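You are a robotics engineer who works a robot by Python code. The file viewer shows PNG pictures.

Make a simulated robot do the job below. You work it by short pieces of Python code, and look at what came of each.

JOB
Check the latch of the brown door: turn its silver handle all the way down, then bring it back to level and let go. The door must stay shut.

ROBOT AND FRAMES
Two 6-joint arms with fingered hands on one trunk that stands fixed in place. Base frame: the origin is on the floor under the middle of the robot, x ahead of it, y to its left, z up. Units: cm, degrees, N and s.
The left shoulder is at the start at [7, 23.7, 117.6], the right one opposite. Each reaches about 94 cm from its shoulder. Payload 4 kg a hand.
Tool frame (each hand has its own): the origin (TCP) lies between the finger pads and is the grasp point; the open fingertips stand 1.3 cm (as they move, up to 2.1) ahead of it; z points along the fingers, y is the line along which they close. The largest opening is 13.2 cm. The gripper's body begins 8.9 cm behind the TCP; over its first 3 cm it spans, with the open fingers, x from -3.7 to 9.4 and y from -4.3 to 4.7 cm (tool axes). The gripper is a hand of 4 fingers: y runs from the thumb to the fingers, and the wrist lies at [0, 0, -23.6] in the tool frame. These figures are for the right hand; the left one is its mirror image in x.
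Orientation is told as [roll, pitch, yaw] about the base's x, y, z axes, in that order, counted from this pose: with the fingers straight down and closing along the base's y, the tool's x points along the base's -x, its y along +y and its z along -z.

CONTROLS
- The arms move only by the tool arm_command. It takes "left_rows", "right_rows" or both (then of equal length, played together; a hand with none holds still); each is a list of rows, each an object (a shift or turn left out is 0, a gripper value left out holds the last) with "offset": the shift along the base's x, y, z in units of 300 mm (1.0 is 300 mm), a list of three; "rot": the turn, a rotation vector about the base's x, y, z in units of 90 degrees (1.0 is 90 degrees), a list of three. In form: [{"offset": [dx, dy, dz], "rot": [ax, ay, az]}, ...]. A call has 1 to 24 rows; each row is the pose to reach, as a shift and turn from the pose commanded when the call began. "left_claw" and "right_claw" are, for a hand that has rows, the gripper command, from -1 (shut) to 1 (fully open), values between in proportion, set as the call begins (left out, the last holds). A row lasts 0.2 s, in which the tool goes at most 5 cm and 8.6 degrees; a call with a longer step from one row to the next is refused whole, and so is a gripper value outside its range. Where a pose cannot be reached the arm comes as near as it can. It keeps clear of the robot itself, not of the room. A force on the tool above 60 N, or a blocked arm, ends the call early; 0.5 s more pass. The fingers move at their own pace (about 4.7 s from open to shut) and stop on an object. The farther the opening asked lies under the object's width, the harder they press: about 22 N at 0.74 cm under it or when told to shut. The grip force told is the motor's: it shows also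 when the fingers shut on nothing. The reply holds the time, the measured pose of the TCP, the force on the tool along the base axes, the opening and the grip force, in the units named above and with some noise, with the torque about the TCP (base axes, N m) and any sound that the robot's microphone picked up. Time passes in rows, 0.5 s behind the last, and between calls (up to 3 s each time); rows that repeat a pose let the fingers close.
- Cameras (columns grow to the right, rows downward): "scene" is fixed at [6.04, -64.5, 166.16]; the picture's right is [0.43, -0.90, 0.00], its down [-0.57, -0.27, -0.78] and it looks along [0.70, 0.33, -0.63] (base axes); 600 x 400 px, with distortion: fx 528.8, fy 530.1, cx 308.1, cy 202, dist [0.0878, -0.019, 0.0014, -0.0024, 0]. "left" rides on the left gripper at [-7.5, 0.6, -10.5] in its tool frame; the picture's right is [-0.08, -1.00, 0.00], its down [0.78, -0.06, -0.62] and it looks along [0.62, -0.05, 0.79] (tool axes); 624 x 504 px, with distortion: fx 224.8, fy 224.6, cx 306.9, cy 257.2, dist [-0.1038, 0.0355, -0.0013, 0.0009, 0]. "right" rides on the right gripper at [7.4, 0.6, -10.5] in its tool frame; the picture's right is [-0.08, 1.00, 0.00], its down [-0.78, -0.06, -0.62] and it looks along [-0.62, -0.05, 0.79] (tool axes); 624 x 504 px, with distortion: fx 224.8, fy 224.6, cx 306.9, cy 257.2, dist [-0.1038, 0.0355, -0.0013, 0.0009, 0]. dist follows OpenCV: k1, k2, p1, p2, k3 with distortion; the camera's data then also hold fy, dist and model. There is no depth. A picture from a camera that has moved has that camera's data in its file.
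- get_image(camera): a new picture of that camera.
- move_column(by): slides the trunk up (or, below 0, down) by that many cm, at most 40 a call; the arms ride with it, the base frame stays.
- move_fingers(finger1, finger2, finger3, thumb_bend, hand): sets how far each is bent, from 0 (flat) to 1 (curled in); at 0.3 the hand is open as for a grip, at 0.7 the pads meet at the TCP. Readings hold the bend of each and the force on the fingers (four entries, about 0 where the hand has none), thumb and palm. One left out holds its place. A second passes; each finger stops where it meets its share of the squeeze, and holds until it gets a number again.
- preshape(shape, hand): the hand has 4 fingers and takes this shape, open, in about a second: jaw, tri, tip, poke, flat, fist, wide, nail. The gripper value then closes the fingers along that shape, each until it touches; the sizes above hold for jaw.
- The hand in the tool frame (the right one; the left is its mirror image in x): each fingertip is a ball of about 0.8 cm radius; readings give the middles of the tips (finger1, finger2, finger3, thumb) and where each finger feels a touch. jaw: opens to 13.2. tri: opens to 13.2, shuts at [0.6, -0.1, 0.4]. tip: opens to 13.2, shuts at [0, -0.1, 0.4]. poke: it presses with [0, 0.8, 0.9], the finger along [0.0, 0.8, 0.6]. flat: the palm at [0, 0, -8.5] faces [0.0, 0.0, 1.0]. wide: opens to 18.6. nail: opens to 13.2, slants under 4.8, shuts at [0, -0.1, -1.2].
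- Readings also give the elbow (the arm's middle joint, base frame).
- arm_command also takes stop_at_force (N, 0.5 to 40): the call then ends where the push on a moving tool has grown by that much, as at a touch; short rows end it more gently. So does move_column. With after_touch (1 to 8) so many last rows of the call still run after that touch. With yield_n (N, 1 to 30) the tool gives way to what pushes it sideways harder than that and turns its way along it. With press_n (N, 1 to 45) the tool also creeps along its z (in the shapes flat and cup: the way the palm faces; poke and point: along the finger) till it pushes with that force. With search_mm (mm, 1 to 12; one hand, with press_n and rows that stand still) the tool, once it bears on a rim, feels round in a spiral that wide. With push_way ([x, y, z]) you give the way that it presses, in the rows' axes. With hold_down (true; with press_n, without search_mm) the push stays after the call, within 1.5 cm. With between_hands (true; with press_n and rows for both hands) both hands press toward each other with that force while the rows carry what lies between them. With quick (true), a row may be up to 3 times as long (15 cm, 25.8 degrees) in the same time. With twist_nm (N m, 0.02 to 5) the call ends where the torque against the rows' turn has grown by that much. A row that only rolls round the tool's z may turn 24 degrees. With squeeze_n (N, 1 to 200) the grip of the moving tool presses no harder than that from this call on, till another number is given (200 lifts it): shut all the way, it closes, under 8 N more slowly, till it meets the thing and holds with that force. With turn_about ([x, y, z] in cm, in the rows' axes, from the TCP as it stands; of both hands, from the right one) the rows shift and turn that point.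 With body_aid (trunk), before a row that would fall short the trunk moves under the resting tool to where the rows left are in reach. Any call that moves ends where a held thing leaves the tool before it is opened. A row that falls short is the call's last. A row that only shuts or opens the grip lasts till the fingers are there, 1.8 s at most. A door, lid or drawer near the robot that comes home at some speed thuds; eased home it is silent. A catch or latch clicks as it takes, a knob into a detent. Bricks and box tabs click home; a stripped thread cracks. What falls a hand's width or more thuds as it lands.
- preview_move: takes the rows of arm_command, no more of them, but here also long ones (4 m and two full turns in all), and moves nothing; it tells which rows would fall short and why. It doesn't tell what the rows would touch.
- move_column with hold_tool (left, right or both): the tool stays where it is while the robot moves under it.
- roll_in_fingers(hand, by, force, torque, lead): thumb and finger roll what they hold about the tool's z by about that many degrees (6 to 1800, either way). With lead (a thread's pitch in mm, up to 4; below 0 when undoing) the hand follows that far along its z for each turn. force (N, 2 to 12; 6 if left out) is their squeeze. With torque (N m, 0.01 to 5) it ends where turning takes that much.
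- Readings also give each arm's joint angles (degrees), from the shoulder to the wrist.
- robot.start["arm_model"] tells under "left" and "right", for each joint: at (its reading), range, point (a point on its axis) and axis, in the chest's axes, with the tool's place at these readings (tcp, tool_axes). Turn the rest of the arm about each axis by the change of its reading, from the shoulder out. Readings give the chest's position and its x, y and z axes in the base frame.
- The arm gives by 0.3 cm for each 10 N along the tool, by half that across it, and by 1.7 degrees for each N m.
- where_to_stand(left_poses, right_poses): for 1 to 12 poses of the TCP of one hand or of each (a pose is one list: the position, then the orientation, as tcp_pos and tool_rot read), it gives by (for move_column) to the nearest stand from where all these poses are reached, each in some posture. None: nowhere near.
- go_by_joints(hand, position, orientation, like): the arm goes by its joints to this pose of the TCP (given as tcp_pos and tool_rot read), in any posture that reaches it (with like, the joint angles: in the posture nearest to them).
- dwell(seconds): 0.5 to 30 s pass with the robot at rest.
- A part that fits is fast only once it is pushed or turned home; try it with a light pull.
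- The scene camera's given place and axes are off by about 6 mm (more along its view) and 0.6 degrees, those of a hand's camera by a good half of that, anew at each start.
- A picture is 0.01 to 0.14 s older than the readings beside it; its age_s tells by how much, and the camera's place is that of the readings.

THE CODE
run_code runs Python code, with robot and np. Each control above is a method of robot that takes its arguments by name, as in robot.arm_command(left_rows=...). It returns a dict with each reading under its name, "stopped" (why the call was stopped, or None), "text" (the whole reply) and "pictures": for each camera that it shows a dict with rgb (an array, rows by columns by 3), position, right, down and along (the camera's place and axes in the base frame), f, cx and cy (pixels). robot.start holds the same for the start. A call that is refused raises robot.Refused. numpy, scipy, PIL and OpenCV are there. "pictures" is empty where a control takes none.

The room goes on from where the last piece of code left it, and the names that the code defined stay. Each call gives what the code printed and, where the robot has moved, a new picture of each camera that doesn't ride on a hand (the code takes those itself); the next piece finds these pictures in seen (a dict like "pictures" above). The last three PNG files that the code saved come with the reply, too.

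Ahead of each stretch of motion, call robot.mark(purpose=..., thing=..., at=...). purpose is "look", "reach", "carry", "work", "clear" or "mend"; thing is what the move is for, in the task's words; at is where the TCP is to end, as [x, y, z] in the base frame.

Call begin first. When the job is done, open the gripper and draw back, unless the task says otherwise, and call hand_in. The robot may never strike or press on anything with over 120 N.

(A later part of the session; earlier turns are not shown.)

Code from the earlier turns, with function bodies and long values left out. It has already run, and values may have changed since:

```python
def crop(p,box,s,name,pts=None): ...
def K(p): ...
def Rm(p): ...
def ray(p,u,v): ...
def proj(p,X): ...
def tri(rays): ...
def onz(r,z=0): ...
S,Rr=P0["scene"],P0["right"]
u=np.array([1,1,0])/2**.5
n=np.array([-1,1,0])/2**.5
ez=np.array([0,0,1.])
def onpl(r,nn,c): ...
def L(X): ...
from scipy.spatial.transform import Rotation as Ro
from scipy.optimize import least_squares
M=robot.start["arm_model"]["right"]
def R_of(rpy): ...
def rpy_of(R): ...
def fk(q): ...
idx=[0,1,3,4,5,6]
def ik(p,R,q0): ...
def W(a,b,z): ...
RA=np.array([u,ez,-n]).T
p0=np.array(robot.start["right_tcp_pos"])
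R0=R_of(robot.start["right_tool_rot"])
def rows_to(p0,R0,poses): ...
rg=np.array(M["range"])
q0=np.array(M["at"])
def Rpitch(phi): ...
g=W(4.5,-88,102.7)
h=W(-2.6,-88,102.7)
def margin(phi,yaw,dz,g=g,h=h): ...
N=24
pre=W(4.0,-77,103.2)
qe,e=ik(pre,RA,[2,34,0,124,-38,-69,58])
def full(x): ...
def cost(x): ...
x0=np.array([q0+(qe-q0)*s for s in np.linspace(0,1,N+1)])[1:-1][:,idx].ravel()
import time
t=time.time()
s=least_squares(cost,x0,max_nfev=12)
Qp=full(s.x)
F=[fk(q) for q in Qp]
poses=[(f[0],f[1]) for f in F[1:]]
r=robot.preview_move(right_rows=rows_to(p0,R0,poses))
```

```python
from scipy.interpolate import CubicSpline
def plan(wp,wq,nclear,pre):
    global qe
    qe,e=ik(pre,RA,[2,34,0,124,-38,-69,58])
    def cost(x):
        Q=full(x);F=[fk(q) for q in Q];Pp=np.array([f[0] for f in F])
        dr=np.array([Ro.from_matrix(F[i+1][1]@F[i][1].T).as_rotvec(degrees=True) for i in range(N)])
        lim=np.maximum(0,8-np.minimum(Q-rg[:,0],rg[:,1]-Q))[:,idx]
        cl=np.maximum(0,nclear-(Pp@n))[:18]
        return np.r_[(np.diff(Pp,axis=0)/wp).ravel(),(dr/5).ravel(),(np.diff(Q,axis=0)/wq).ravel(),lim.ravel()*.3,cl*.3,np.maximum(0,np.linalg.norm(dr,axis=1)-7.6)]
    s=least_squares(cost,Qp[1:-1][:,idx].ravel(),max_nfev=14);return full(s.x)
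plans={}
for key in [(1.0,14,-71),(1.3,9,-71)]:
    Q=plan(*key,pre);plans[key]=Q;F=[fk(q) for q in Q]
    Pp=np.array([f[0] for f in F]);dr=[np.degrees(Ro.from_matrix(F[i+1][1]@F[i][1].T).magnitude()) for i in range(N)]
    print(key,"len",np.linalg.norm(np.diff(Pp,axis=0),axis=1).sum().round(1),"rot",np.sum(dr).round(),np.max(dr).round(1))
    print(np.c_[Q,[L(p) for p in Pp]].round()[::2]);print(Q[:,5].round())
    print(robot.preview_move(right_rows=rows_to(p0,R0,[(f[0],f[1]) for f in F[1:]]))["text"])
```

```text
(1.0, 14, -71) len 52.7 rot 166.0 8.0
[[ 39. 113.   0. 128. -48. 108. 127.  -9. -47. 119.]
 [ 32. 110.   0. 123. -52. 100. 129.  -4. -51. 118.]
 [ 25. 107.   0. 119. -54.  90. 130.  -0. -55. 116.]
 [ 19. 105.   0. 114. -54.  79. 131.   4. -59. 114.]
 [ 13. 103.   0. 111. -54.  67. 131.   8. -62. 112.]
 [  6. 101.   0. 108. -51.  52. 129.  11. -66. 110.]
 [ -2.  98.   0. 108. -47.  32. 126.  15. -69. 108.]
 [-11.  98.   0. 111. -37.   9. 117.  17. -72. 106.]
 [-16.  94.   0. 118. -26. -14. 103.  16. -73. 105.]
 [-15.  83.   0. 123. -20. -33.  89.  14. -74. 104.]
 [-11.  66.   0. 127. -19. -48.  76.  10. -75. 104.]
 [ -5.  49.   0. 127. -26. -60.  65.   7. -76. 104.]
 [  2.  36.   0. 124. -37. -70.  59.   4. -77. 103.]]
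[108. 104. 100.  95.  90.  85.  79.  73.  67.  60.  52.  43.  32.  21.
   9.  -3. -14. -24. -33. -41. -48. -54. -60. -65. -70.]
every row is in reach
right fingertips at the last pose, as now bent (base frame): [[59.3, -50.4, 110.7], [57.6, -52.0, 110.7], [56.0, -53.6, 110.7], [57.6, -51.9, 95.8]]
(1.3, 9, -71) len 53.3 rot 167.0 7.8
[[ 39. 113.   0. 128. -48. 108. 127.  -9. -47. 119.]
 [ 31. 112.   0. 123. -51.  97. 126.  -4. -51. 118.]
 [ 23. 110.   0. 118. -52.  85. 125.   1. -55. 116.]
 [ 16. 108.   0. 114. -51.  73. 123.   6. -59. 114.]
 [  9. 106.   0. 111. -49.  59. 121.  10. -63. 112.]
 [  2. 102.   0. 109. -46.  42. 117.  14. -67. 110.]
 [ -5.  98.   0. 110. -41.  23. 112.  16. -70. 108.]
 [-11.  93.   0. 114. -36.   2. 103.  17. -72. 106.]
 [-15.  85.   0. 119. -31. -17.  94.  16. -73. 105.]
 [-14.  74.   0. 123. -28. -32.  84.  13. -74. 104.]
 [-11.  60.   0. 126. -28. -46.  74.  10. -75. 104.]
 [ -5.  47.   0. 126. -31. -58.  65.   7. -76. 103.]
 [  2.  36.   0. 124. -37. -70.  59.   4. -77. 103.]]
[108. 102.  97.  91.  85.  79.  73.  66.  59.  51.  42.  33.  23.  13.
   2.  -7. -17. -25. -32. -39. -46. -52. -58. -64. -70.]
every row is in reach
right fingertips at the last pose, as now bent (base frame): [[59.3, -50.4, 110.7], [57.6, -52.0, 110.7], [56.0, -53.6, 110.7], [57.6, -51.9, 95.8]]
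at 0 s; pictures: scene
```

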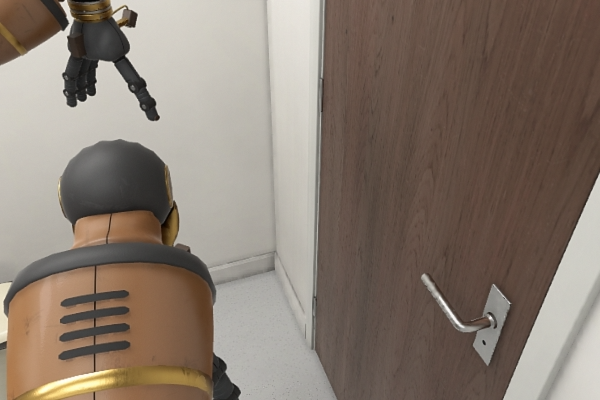

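```python
Q=plans[(1.3,9,-71)];F=[fk(q) for q in Q]
rows=rows_to(p0,R0,[(f[0],f[1]) for f in F[1:]])
rv=np.array([[0,0,0]]+[r["rot"] for r in rows])*90;print(np.linalg.norm(np.diff(rv,axis=0),axis=1).round(1))
robot.mark(purpose="reach",thing="silver handle",at=pre.round(1).tolist())
r=robot.arm_command(right_rows=rows,right_claw=0.0);print(r["text"])
pc,Rc=F[-1][0],F[-1][1]
r1=robot.get_image(camera="right");P1=r1["pictures"]["right"]
crop(P1,(0,0,624,504),2,"a.png")
```

```text
[4.9 5.  5.2 5.4 5.6 5.8 6.1 6.4 6.8 7.3 7.6 7.7 7.8 7.9 8.  8.1 8.2 8.3
 8.4 8.5 8.6 8.8 9.  9.2]
time: 5.6
left_tcp_pos: [66.57, -0.44, 122.11]
left_tool_rot: [0.0, 0.1, 0.0]
left_wrist_force: [0.6, -0.5, -1.0]
left_ft_torque: [0.04, 0.05, -0.02]
left_grip_width: 13.15
left_finger_force: 0.0
left_shape: jaw
left_bend: [0.3, 0.3, 0.3, 0.3]
left_finger forces: [0.1, 0.0, 0.1, 0.0, 0.0, 0.0]
left_fingertips: [[-2.3, 7.33, 0.53], [-0.02, 7.36, 0.5], [2.35, 7.39, 0.54], [0.02, -7.7, 0.34]]
left_joint angles: [113.8, -20.1, 0.0, 2.9, 8.8, -115.1, 112.3]
left_elbow: [36.7, 11.34, 134.19]
right_tcp_pos: [57.32, -51.71, 103.08]
right_tool_rot: [89.7, -0.2, -135.1]
right_wrist_force: [0.1, 0.6, 0.0]
right_ft_torque: [-0.01, -0.04, 0.05]
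right_grip_width: 6.61
right_finger_force: 0.0
right_shape: jaw
right_bend: [0.5, 0.5, 0.5, 0.5]
right_finger forces: [0.1, 0.0, 0.0, 0.1, 0.1, 0.1]
right_fingertips: [[2.25, 4.11, 0.5], [0.0, 4.18, 0.52], [-2.32, 4.1, 0.5], [0.06, -4.28, 0.41]]
right_joint angles: [1.9, 36.0, 0.0, 124.5, -36.2, -70.6, 58.7]
right_elbow: [10.93, -44.73, 88.61]
right joints allow a turn about the tool's z of: [110.0, -230.0]
trunk travel left (down, up): [-65.9, 28.1]
chest position: [0.04, -0.05, 117.56]
chest axes: [[1.0, -0.0002, -0.0007], [0.0002, 1.0, -0.0002], [0.0007, 0.0002, 1.0]]
at 6 s; pictures: scene, a.png
```

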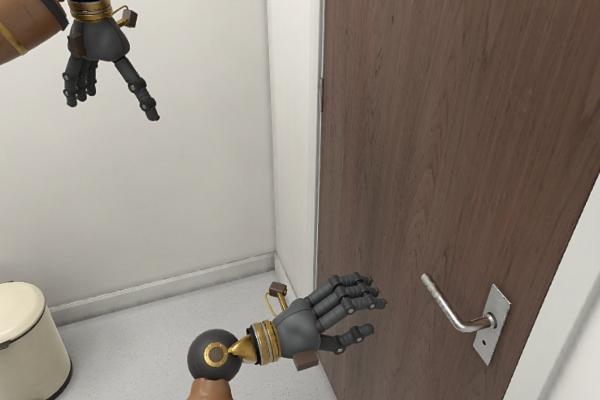

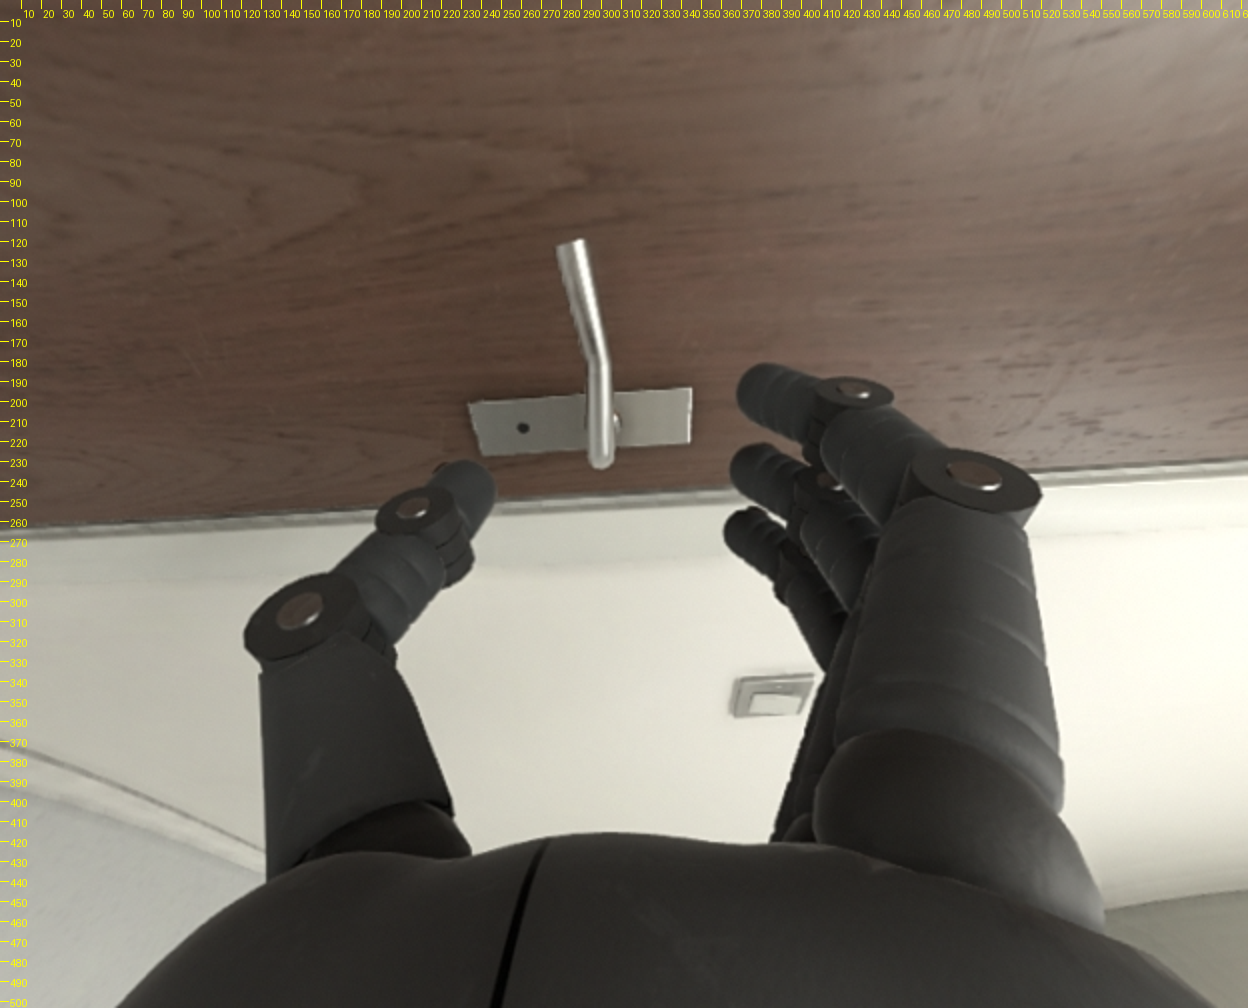

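```python
def avg(cam,k=5):
    rs=[robot.get_image(camera=cam) for _ in range(k)];ps=[r["pictures"][cam] for r in rs];p=dict(ps[0])
    p["rgb"]=np.mean([q["rgb"] for q in ps],0).round().astype(np.uint8)
    for key in("position","right","down","along"):p[key]=np.mean([q[key] for q in ps],0)
    return p
P1=avg("right");S1=avg("scene")
def tips(r): return np.array(r["right_tcp_pos"])+np.array(r["right_fingertips"])@R_of(r["right_tool_rot"]).T
rA=r
crop(P1,(220,110,360,245),8,"a.png")
crop(S1,(300,260,400,350),10,"b.png",proj(S1,tips(rA)))
crop(P1,(190,170,420,300),5,"c.png",proj(P1,tips(rA)))
print(proj(S1,tips(rA)),proj(P1,tips(rA)))
```

```text
[[374.92886176 281.45473414]
 [381.75980438 291.95919912]
 [388.78203008 304.09721902]
 [376.17418431 328.90558301]] [[379.82101135 205.44262993]
 [376.51788709 240.36745656]
 [371.33437202 270.1537737 ]
 [234.95727855 249.67643098]]
at 6 s; pictures: a.png, b.png, c.png
```

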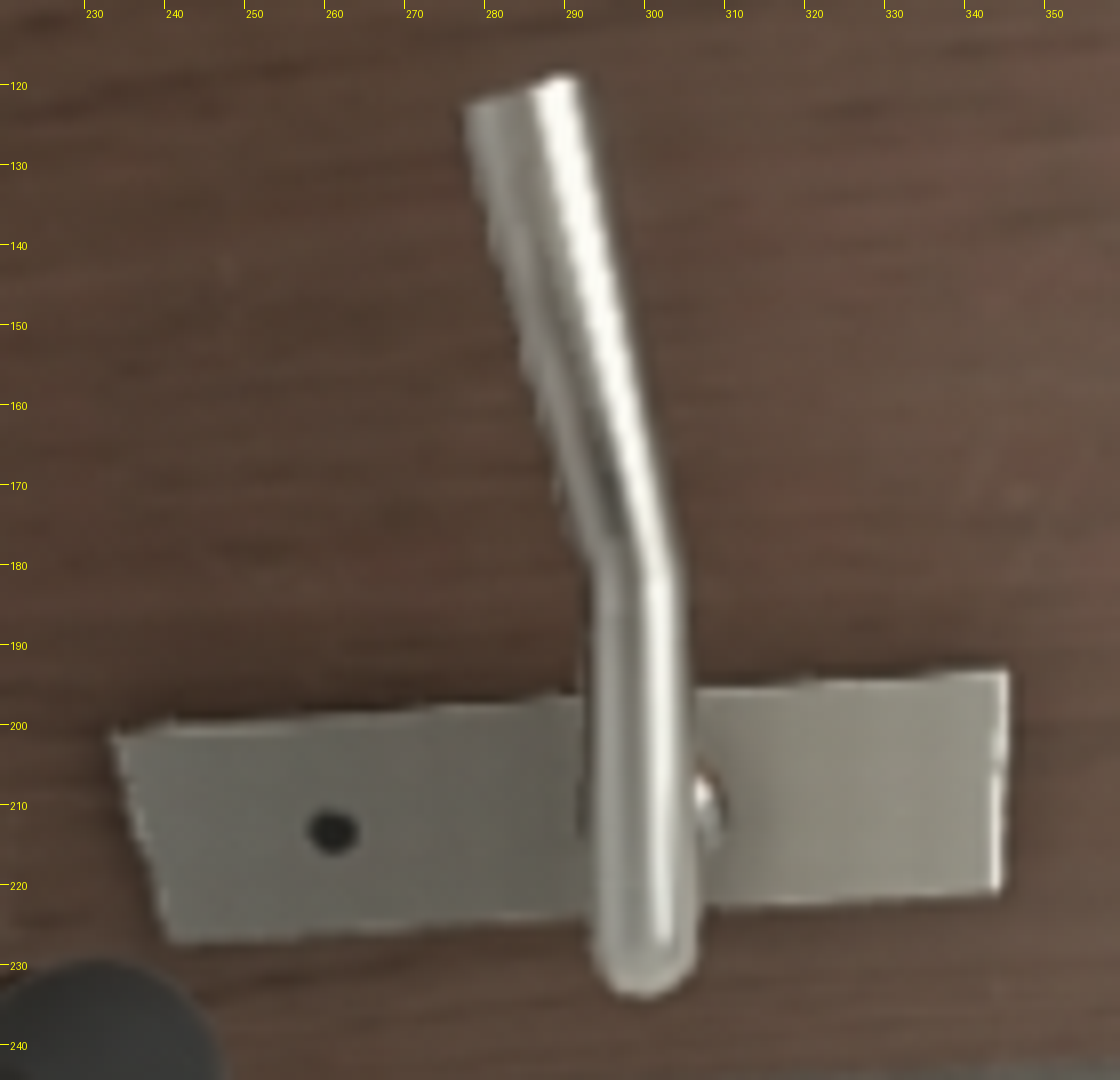

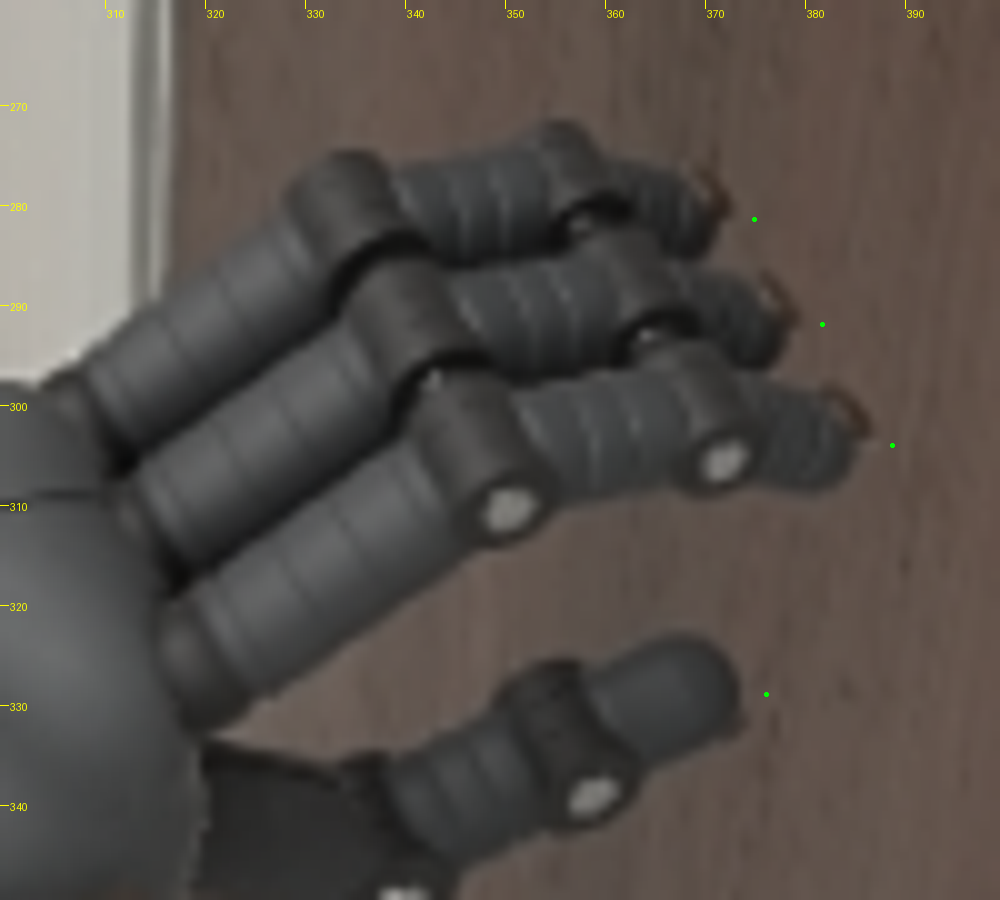

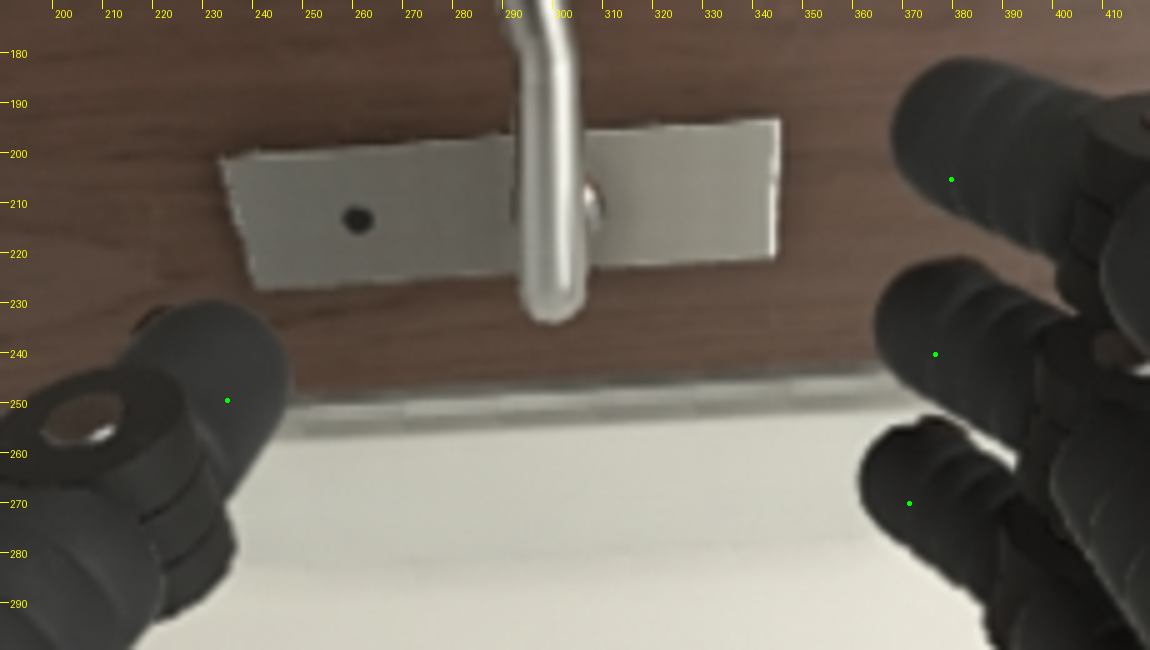

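```python
def adj(p,d):
    q=dict(p);R=Rm(p);R2=Ro.from_rotvec(np.radians(d[3:])).as_matrix()@R
    q["position"]=p["position"]+R.T@d[:3];q["right"],q["down"],q["along"]=R2;return q
st=robot.start
ltips=np.array(st["left_tcp_pos"])+np.array(st["left_fingertips"])@R_of(st["left_tool_rot"]).T
def geom(x):
    psi,hu,hn,hz,w,top,bot,key,off,tipu,tipz,ku,kz=x[12:25]
    a=np.radians(45+psi);U=np.array([np.cos(a),np.sin(a),0]);Nn=np.array([-np.sin(a),np.cos(a),0]);H=W(hu,hn,hz)
    G=dict(TL=H+U*w+ez*top,TR=H-U*w+ez*top,BL=H+U*w-ez*bot,BR=H-U*w-ez*bot,key=H-ez*key,hub=H+Nn*.15,tip=H+Nn*off+U*tipu+ez*tipz,knee=H+Nn*off+U*ku+ez*kz,corner=H+Nn*off,
      da=H*[1,1,0]-Nn*.3+U*x[25]+ez*x[27],db=H*[1,1,0]-Nn*.3+U*x[26]+ez*x[27])
    return G,U,Nn,H
obsS=dict(TL=(492.3,283.5,.5),TR=(510,303.5,.5),BL=(472,345,.5),BR=(487,365.7,.5),hub=(490.5,319.7,.7),key=(483.5,342,.4),tip=(424.7,275.5,.8),knee=(441.5,298,2),corner=(462.5,328.3,1.2),db=(315,349,1.5))
obs0=dict(tip=(246.8,348.8,.7),BL=(211.5,313.7,.7),BR=(196.5,307,.8),da=(251,178,1),db=(346,249,1))
obs1=dict(TL=(345.3,193,.5),TR=(344.5,221,.5),BL=(233.3,201,.5),BR=(240.5,227.3,.5),key=(261,213.4,.4),hub=(301,210.7,1),tip=(284.7,120.8,.8),knee=(299,181,1.5),corner=(300,230.5,2))
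ft1=np.array([(383,196),(378,234.5),(373.5,265.5),(232.7,244.3)]);ftS=np.array([(366.7,281),(373.3,291.7),(380.3,303.8),(368.2,328.2)])
extra=[]
def res(x):
    G,U,Nn,H=geom(x);Sc=adj(S,x[:6]);A0=adj(Rr,x[6:12]);A1=adj(P1,x[6:12]);o=[x[:3]/[.5,.5,.9],x[3:6]/.5,x[6:9]/.3,x[9:12]/.3,[(x[27]-.5)/.5]]
    for p,ob in [(Sc,obsS),(A0,obs0),(A1,obs1)]+[(adj(p,x[6:12]),ob) for p,ob in extra]:
        for k,(a,b,s) in ob.items(): o.append((proj(p,G[k])[0]-[a,b])/s)
    o.append((proj(Sc,tips(rA))-ftS).ravel()/1.);o.append((proj(A1,tips(rA))-ft1).ravel()/1.8)
    o.append((proj(Sc,ltips[[0,2,3]])-[(91,91),(71.5,101.5),(152,114.5)]).ravel()/1.5)
    return np.concatenate(o)
x0=np.r_[np.zeros(12),0,-2.5,-93,102,2,6.3,8.6,5.3,5,10.8,-.7,5,.3,-7,72,.5]
s=least_squares(res,x0);xb=s.x;sd=np.sqrt(np.diag(np.linalg.inv(s.jac.T@s.jac)))
names="psi,hu,hn,hz,w,top,bot,key,off,tipu,tipz,ku,kz,da,db,dz".split(",")
print(xb[:12].round(2));print({k:(round(a,2),round(b,2)) for k,a,b in zip(names,xb[12:].tolist(),sd[12:].tolist())});print(s.fun.round(1))
G,U,Nn,H=geom(xb);print({k:L(v).tolist() for k,v in G.items()})
```

```text
[ 0.09 -0.02 -1.45 -0.14 -0.66  0.28 -0.06  0.31  0.46  0.13 -0.35 -0.  ]
{'psi': (0.01, 0.4), 'hu': (-2.8, 0.07), 'hn': (-94.9, 0.13), 'hz': (101.88, 0.11), 'w': (2.07, 0.03), 'top': (6.0, 0.1), 'bot': (8.98, 0.11), 'key': (5.56, 0.11), 'off': (5.03, 0.12), 'tipu': (11.57, 0.09), 'tipz': (-0.37, 0.12), 'ku': (5.88, 0.15), 'kz': (0.39, 0.17), 'da': (-6.39, 0.66), 'db': (72.07, 0.7), 'dz': (0.51, 0.47)}
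[ 0.2 -0.  -1.6 -0.3 -1.3  0.6 -0.2  1.   1.5  0.4 -1.2 -0.   0.  -0.5
 -0.9 -0.6  0.1  0.2 -0.2  0.3 -0.1  0.3  0.1  1.   0.2 -1.2  1.   0.6
 -0.   0.6 -0.  -0.1 -0.5 -1.   0.1  0.9  0.   1.5 -0.   0.3 -0.4 -0.8
 -0.2 -0.   0.6 -0.2 -0.  -0.1  0.5  0.2  0.6 -0.1 -0.7 -0.1  0.2  0.3
 -0.4 -0.1 -0.1  0.  -0.5 -0.1  0.7 -0.1  0.3 -0.3  0.1 -0.5  0.1 -0.3
  0.6  0.4 -0.3 -0.3 -0.2 -0.3 -0.4  0.2 -0.6  0.1 -0.2  0.2 -0.4]
{'TL': [-0.74, -94.9, 107.88], 'TR': [-4.87, -94.9, 107.88], 'BL': [-0.74, -94.9, 92.9], 'BR': [-4.87, -94.9, 92.9], 'key': [-2.8, -94.9, 96.32], 'hub': [-2.8, -94.75, 101.88], 'tip': [8.76, -89.87, 101.51], 'knee': [3.08, -89.87, 102.27], 'corner': [-2.8, -89.87, 101.88], 'da': [-9.19, -95.2, 0.51], 'db': [69.27, -95.19, 0.51]}
at 6 s; pictures: none, as the robot has not moved
```

```python
def Rn(th): return Ro.from_rotvec(Nn*np.radians(th)).as_matrix()
def lerp(pa,Ra,pb,Rb,ss):
    rv=Ro.from_matrix(Rb@Ra.T).as_rotvec();return [(pa+(pb-pa)*s,Ro.from_rotvec(rv*s).as_matrix()@Ra) for s in ss]
def show(r):
    print("stopped:",r["stopped"]);print("\n".join(l for l in r["text"].split("\n") if not l.startswith(("left","chest","trunk"))))
    print("tcp(u,n,z)",L(np.array(r["right_tcp_pos"])),"F(u,n,z)",L(np.array(r["right_wrist_force"])))
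def gp(G):
    t=(8.3-xb[23])/(xb[21]-xb[23]);return G["knee"]+(G["tip"]-G["knee"])*t+Nn*.45
pg=gp(G);Rg=Rn(7.3)@RA;print(L(pg))
ss=np.linspace(0,1,10)[1:];ss=ss*ss*(3-2*ss)
robot.mark(purpose="reach",thing="silver handle",at=pg.round(1).tolist())
r=robot.arm_command(right_rows=rows_to(pc,Rc,lerp(pc,Rc,pg,Rg,ss)),right_claw=-0.42);pc,Rc=pg,Rg;show(r);rB=r
P2=avg("right");S2=avg("scene")
pts=np.r_[tips(rB),[G[k] for k in("TL","TR","BL","BR","key","tip","knee","corner")]]
crop(P2,(150,70,430,350),4,"a.png",proj(adj(P2,xb[6:12]),pts))
crop(S2,(380,250,530,380),7,"b.png",proj(adj(S2,xb[:6]),pts))
print(proj(adj(P2,xb[6:12]),pts).round(1))
```

```text
[  5.5  -89.42 101.95]
stopped: None
time: 7.9
right_tcp_pos: [67.21, -59.34, 101.93]
right_tool_rot: [89.9, -7.4, -135.1]
right_wrist_force: [-0.2, 0.3, -0.6]
right_ft_torque: [0.01, -0.03, 0.0]
right_grip_width: 3.88
right_finger_force: 0.0
right_shape: jaw
right_bend: [0.58, 0.58, 0.58, 0.58]
right_finger forces: [0.0, 0.0, 0.0, 0.0, 0.0, 0.1]
right_fingertips: [[2.29, 2.78, 0.46], [-0.05, 2.67, 0.57], [-2.28, 2.67, 0.49], [0.01, -2.93, 0.26]]
right_joint angles: [16.4, 34.8, 0.0, 99.9, -34.5, -55.4, 52.3]
right_elbow: [18.52, -44.12, 90.33]
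right joints allow a turn about the tool's z of: [120.0, -220.0]
tcp(u,n,z) [  5.56 -89.48 101.93] F(u,n,z) [ 0.07  0.35 -0.6 ]
[[355.3 196.2]
 [350.9 233.6]
 [349.5 263.9]
 [254.4 242. ]
 [365.1 267.2]
 [356.5 296.8]
 [204.6 260.7]
 [213.7 291.3]
 [243.7 278.5]
 [299.7 182.7]
 [308.3 270.1]
 [299.2 324. ]]
at 8 s; pictures: scene, a.png, b.png
```

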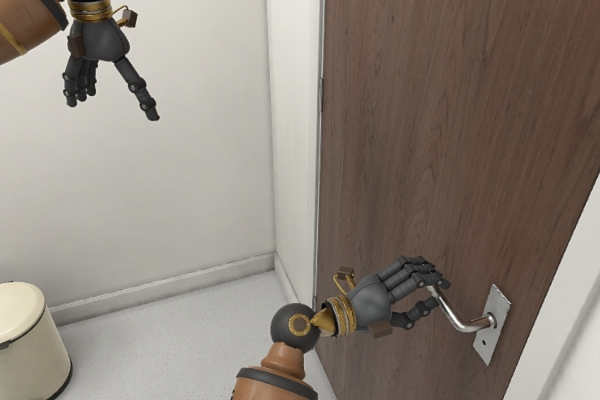

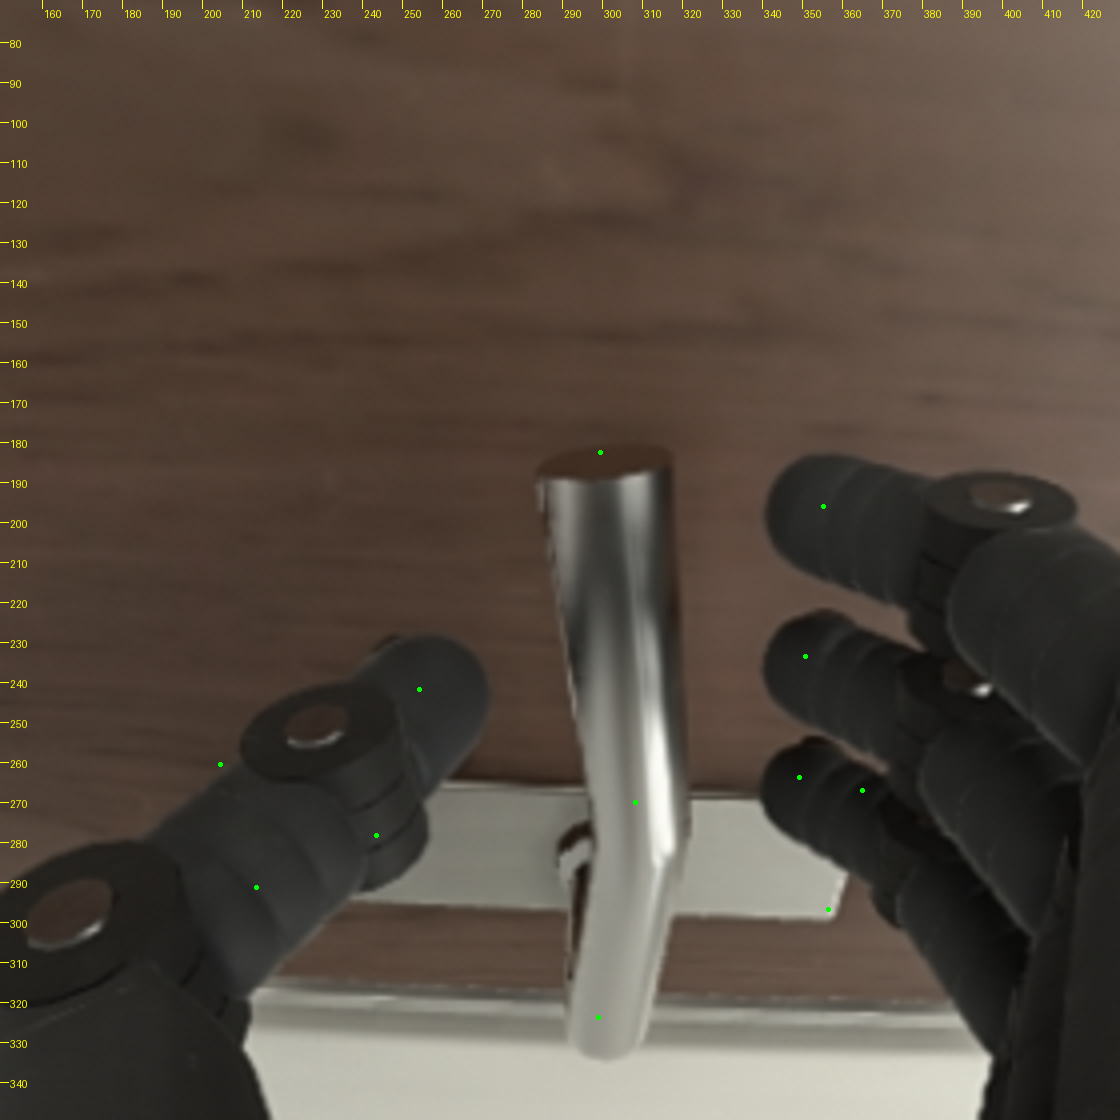

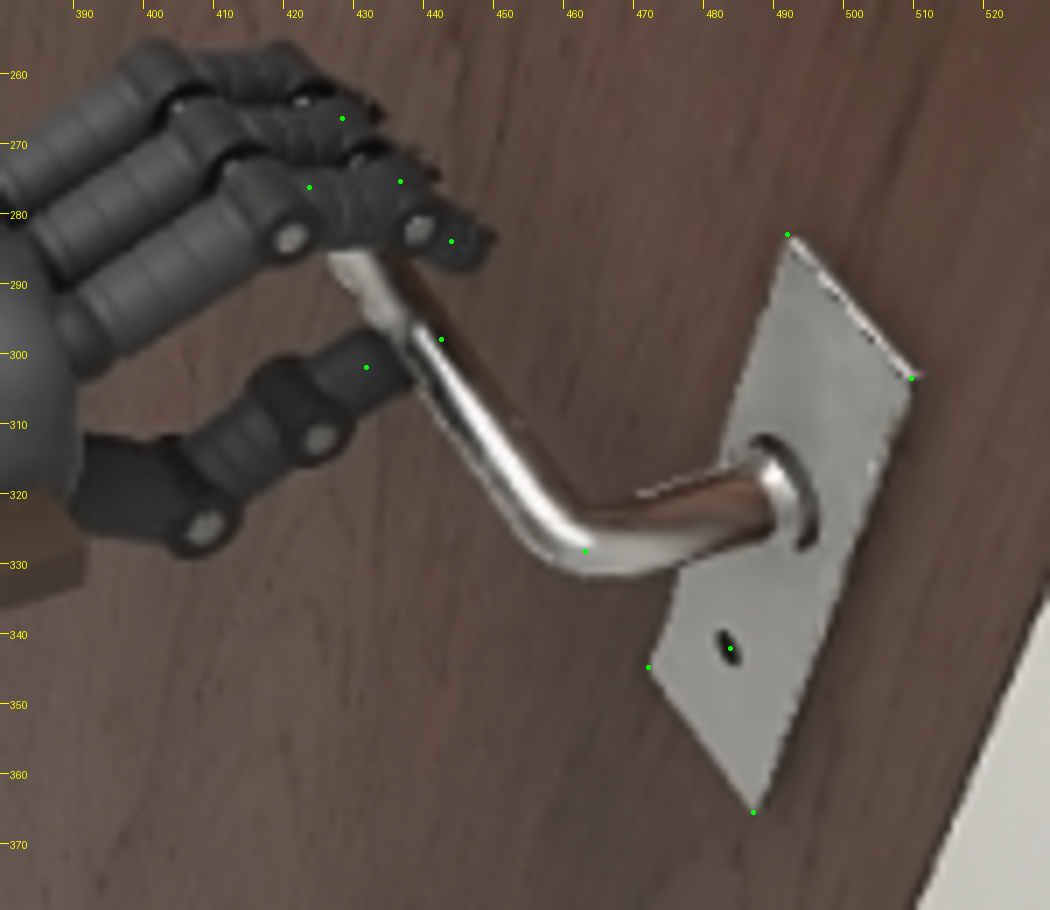

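```python
obs1["knee"]=(299,178,3);obs1["corner"]=(300,228.5,2)
extra=[(P2,dict(tip=(300.7,184.8,.8),TR=(357.8,299,.8),knee=(309,277,4),corner=(301,326,2.5)))]
s=least_squares(res,xb);xb=s.x;G,U,Nn,H=geom(xb);print(xb.round(2));print({k:L(v).tolist() for k,v in G.items()});print(np.abs(s.fun).max())
def sil(p,rad=.8):
    o=[]
    for a,b in((G["corner"]+U*1.2,G["knee"]),(G["knee"],G["tip"])):
        for t in np.linspace(0,1,5):
            c=a+(b-a)*t;w=np.cross(b-a,c-p["position"]);w/=np.linalg.norm(w);o+=[c+w*rad,c-w*rad]
    return proj(p,np.array(o))
crop(S1,(410,260,520,350),9,"a.png",sil(adj(S1,xb[:6])))
crop(P1,(260,110,330,245),7,"b.png",sil(adj(P1,xb[6:12])))
crop(P2,(260,170,350,345),6,"c.png",sil(adj(P2,xb[6:12])))
print("lever in tool",[(Rc.T@(G[k]-pc)).round(2) for k in("knee","tip")])
```

```text
[ 2.1000e-01  1.3000e-01 -1.1700e+00 -2.2000e-01 -5.6000e-01  2.6000e-01
 -6.0000e-02  2.6000e-01  5.6000e-01  2.5000e-01 -4.1000e-01 -7.0000e-02
 -9.0000e-02 -2.7700e+00 -9.4720e+01  1.0196e+02  2.0600e+00  5.9500e+00
  8.9300e+00  5.5400e+00  5.0200e+00  1.1470e+01 -3.8000e-01  5.8600e+00
  3.7000e-01 -6.0800e+00  7.2350e+01  5.8000e-01]
{'TL': [-0.71, -94.72, 107.91], 'TR': [-4.83, -94.71, 107.91], 'BL': [-0.71, -94.72, 93.04], 'BR': [-4.83, -94.71, 93.04], 'key': [-2.77, -94.72, 96.43], 'hub': [-2.77, -94.57, 101.96], 'tip': [8.72, -89.71, 101.59], 'knee': [3.1, -89.7, 102.34], 'corner': [-2.76, -89.69, 101.96], 'da': [-8.85, -95.01, 0.58], 'db': [69.58, -95.13, 0.58]}
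1.865254036500804
lever in tool [array([-2.42,  0.08,  0.28]), array([3.24, 0.05, 0.29])]
at 8 s; pictures: a.png, b.png, c.png
```

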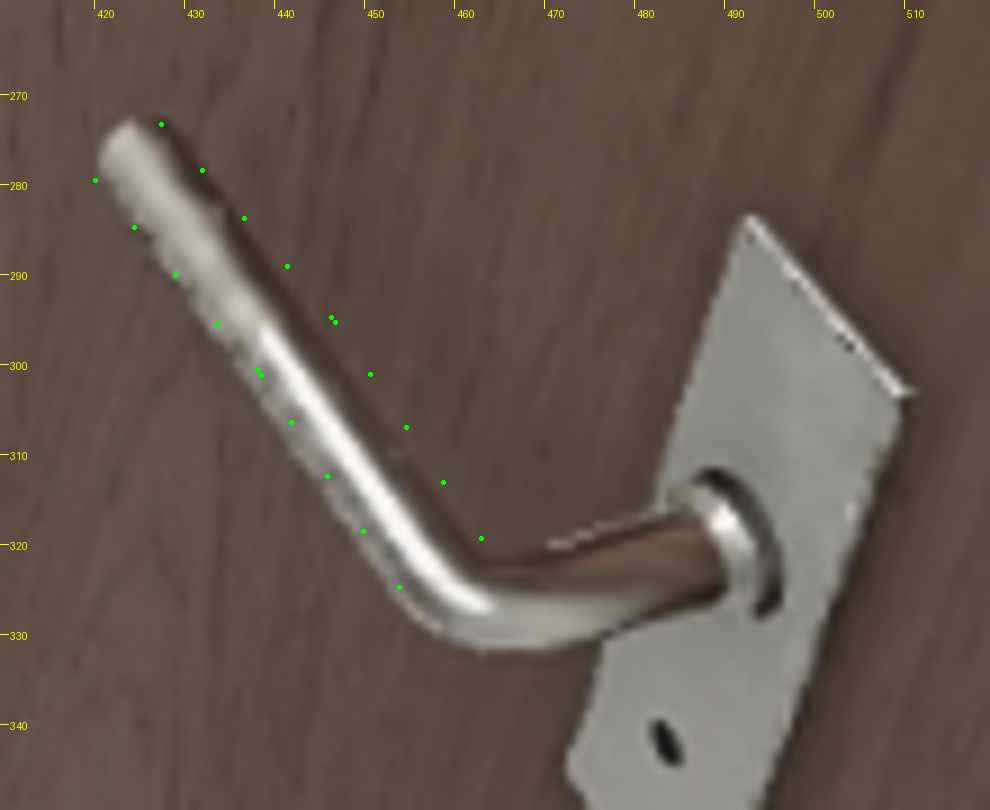

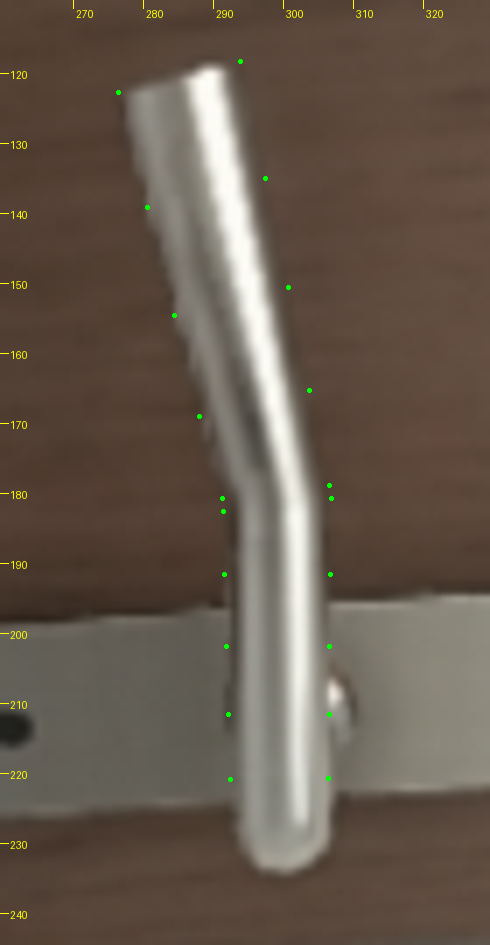

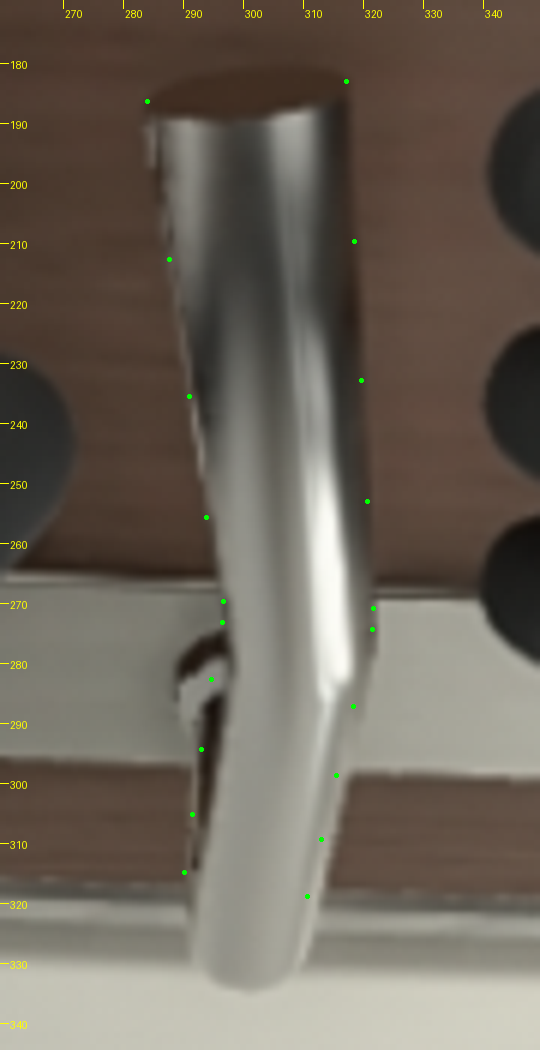

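```python
pg=pc+Nn*.12+ez*.1
robot.mark(purpose="reach",thing="silver handle",at=pg.round(1).tolist())
r=robot.arm_command(right_rows=rows_to(pc,Rc,lerp(pc,Rc,pg,Rc,[.3,.6,.85,1,1,1])),right_claw=-1);pc=pg;show(r);rC=r
P3=avg("right",3);S3=avg("scene",3)
pts=np.r_[tips(r),[G[k] for k in("TL","TR","BL","BR","key","tip","knee","corner")]]
crop(P3,(150,70,430,350),3,"a.png",proj(adj(P3,xb[6:12]),pts))
crop(S3,(380,250,530,380),6,"b.png",proj(adj(S3,xb[:6]),pts))
def arc(th,inn=0): return H+Rn(th)@(pg-H)-Nn*inn,Rn(th)@Rg
print(robot.preview_move(right_rows=rows_to(pc,Rc,[arc(t) for t in range(10,100,10)]))["text"])
```

```text
stopped: None
time: 11.1
right_tcp_pos: [67.14, -59.28, 102.03]
right_tool_rot: [89.8, -7.4, -135.1]
right_wrist_force: [0.4, -1.4, 0.1]
right_mean force: [-0.46, -1.24, -0.19]
right_ft_torque: [0.01, -0.04, 0.03]
right_grip_width: 1.28
right_finger_force: 21.9
right_shape: jaw
right_bend: [0.67, 0.67, 0.67, 0.66]
right_finger forces: [6.0, 6.5, 5.8, 0.0, 20.9, 0.0]
right_fingertips: [[2.26, 1.26, 0.55], [0.01, 1.28, 0.47], [-2.31, 1.29, 0.48], [-0.02, -1.32, 0.3]]
right_touch: [[2.28, 0.81, 0.52], [-0.02, 0.81, 0.4], [-2.32, 0.84, 0.2], [-0.02, -0.81, 0.2]]
right_joint angles: [16.4, 34.9, 0.0, 100.2, -34.3, -55.7, 52.1]
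right_elbow: [18.05, -44.24, 90.31]
right joints allow a turn about the tool's z of: [120.0, -220.0]
tcp(u,n,z) [  5.56 -89.39 102.03] F(u,n,z) [-0.71 -1.27  0.1 ]
every row is in reach
right fingertips at the last pose, as now bent (base frame): [[62.3, -64.7, 91.4], [62.5, -64.5, 93.7], [62.7, -64.3, 95.9], [60.5, -66.2, 94.0]]
at 11 s; pictures: scene, a.png, b.png
```

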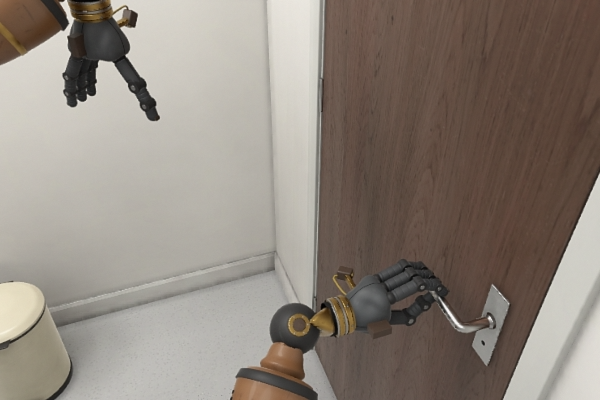

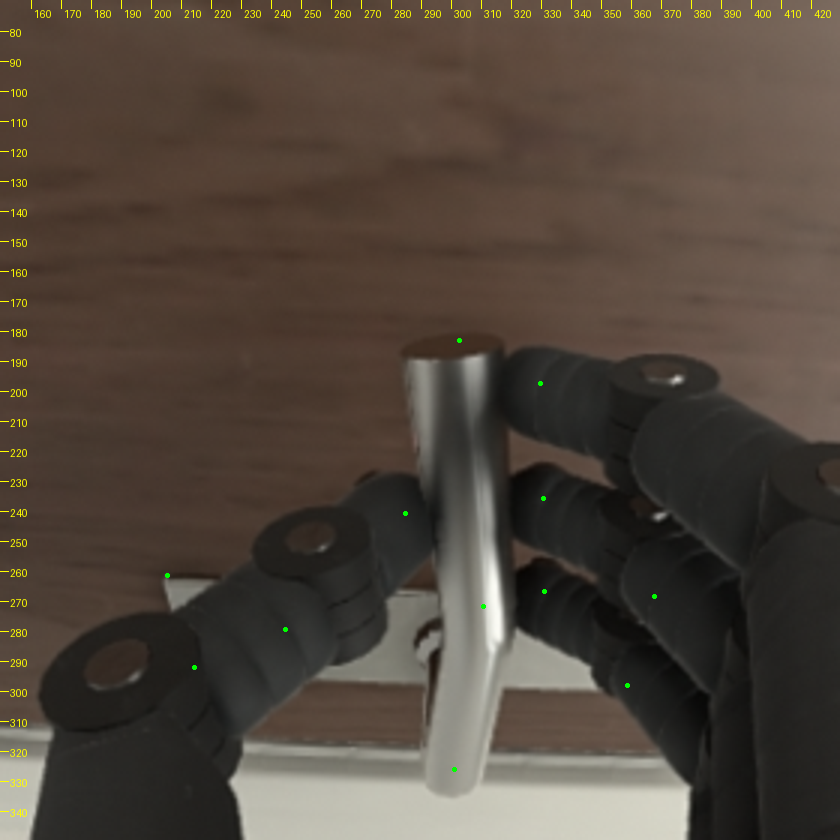

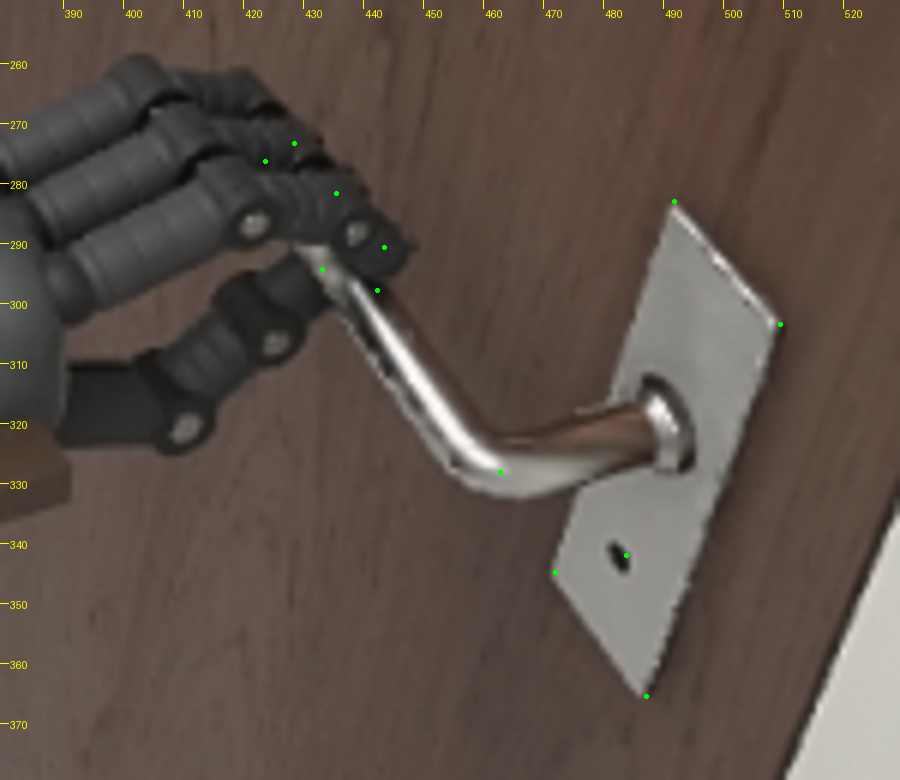

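```python
def ang(r):
    d=np.array(r["right_tcp_pos"])-H;d0=pg-H
    th=np.degrees(np.arctan2(-d[2],d@U)-np.arctan2(-d0[2],d0@U))
    Fv=np.array(r.get("right_mean force",r["right_wrist_force"]))
    print("angle %.1f  F tangential(resisting) %.1f radial %.1f normal(out) %.1f  torque n %.2f"%(th,Fv@(Rn(th)@ez),Fv@(Rn(th)@U),Fv@Nn,np.array(r["right_ft_torque"])@Nn));return th
def look(r,th):
    P=avg("right",3);Sx=avg("scene",3)
    pts=np.r_[[G[k] for k in("TL","TR","BL","BR","key")],[H+Rn(th)@(G[k]-H) for k in("tip","knee","corner")]]
    crop(P,(150,110,450,390),3,"a.png",proj(adj(P,xb[6:12]),pts));crop(Sx,(380,250,530,380),6,"b.png",proj(adj(Sx,xb[:6]),pts));return P,Sx
ths=[1.5,4,7,10,13,16,19,22,24];poses=[arc(t,min(.2,.07*(i+1))) for i,t in enumerate(ths)]
robot.mark(purpose="work",thing="silver handle",at=poses[-1][0].round(1).tolist())
r=robot.arm_command(right_rows=rows_to(pc,Rc,poses),stop_at_force=25);show(r);th=ang(r)
if r["stopped"] is None: pc,Rc=poses[-1]
_=look(r,th)
```

```text
stopped: None
time: 13.4
right_tcp_pos: [66.81, -59.79, 98.9]
right_tool_rot: [89.9, -31.3, -134.7]
right_wrist_force: [1.8, 1.9, 0.9]
right_ft_torque: [0.07, -0.07, 0.04]
right_grip_width: 1.25
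right_finger_force: 22.5
right_shape: jaw
right_bend: [0.67, 0.67, 0.68, 0.66]
right_finger forces: [8.3, 7.1, 6.1, 0.0, 19.4, 0.1]
right_fingertips: [[2.29, 1.39, 0.48], [0.01, 1.28, 0.47], [-2.31, 1.29, 0.48], [-0.02, -1.32, 0.3]]
right_touch: [[2.32, 0.81, 0.59], [-0.06, 0.78, 0.43], [-2.26, 0.74, 0.16], [0.03, -0.8, 0.17]]
right_joint angles: [13.4, 34.7, 0.0, 97.9, -37.7, -52.4, 33.2]
right_elbow: [16.97, -44.02, 89.66]
right joints allow a turn about the tool's z of: [140.0, -200.0]
tcp(u,n,z) [  4.96 -89.52  98.9 ] F(u,n,z) [2.62 0.07 0.9 ]
angle 22.2  F tangential(resisting) 1.8 radial 2.1 normal(out) 0.1  torque n -0.10
at 13 s; pictures: scene, a.png, b.png
```

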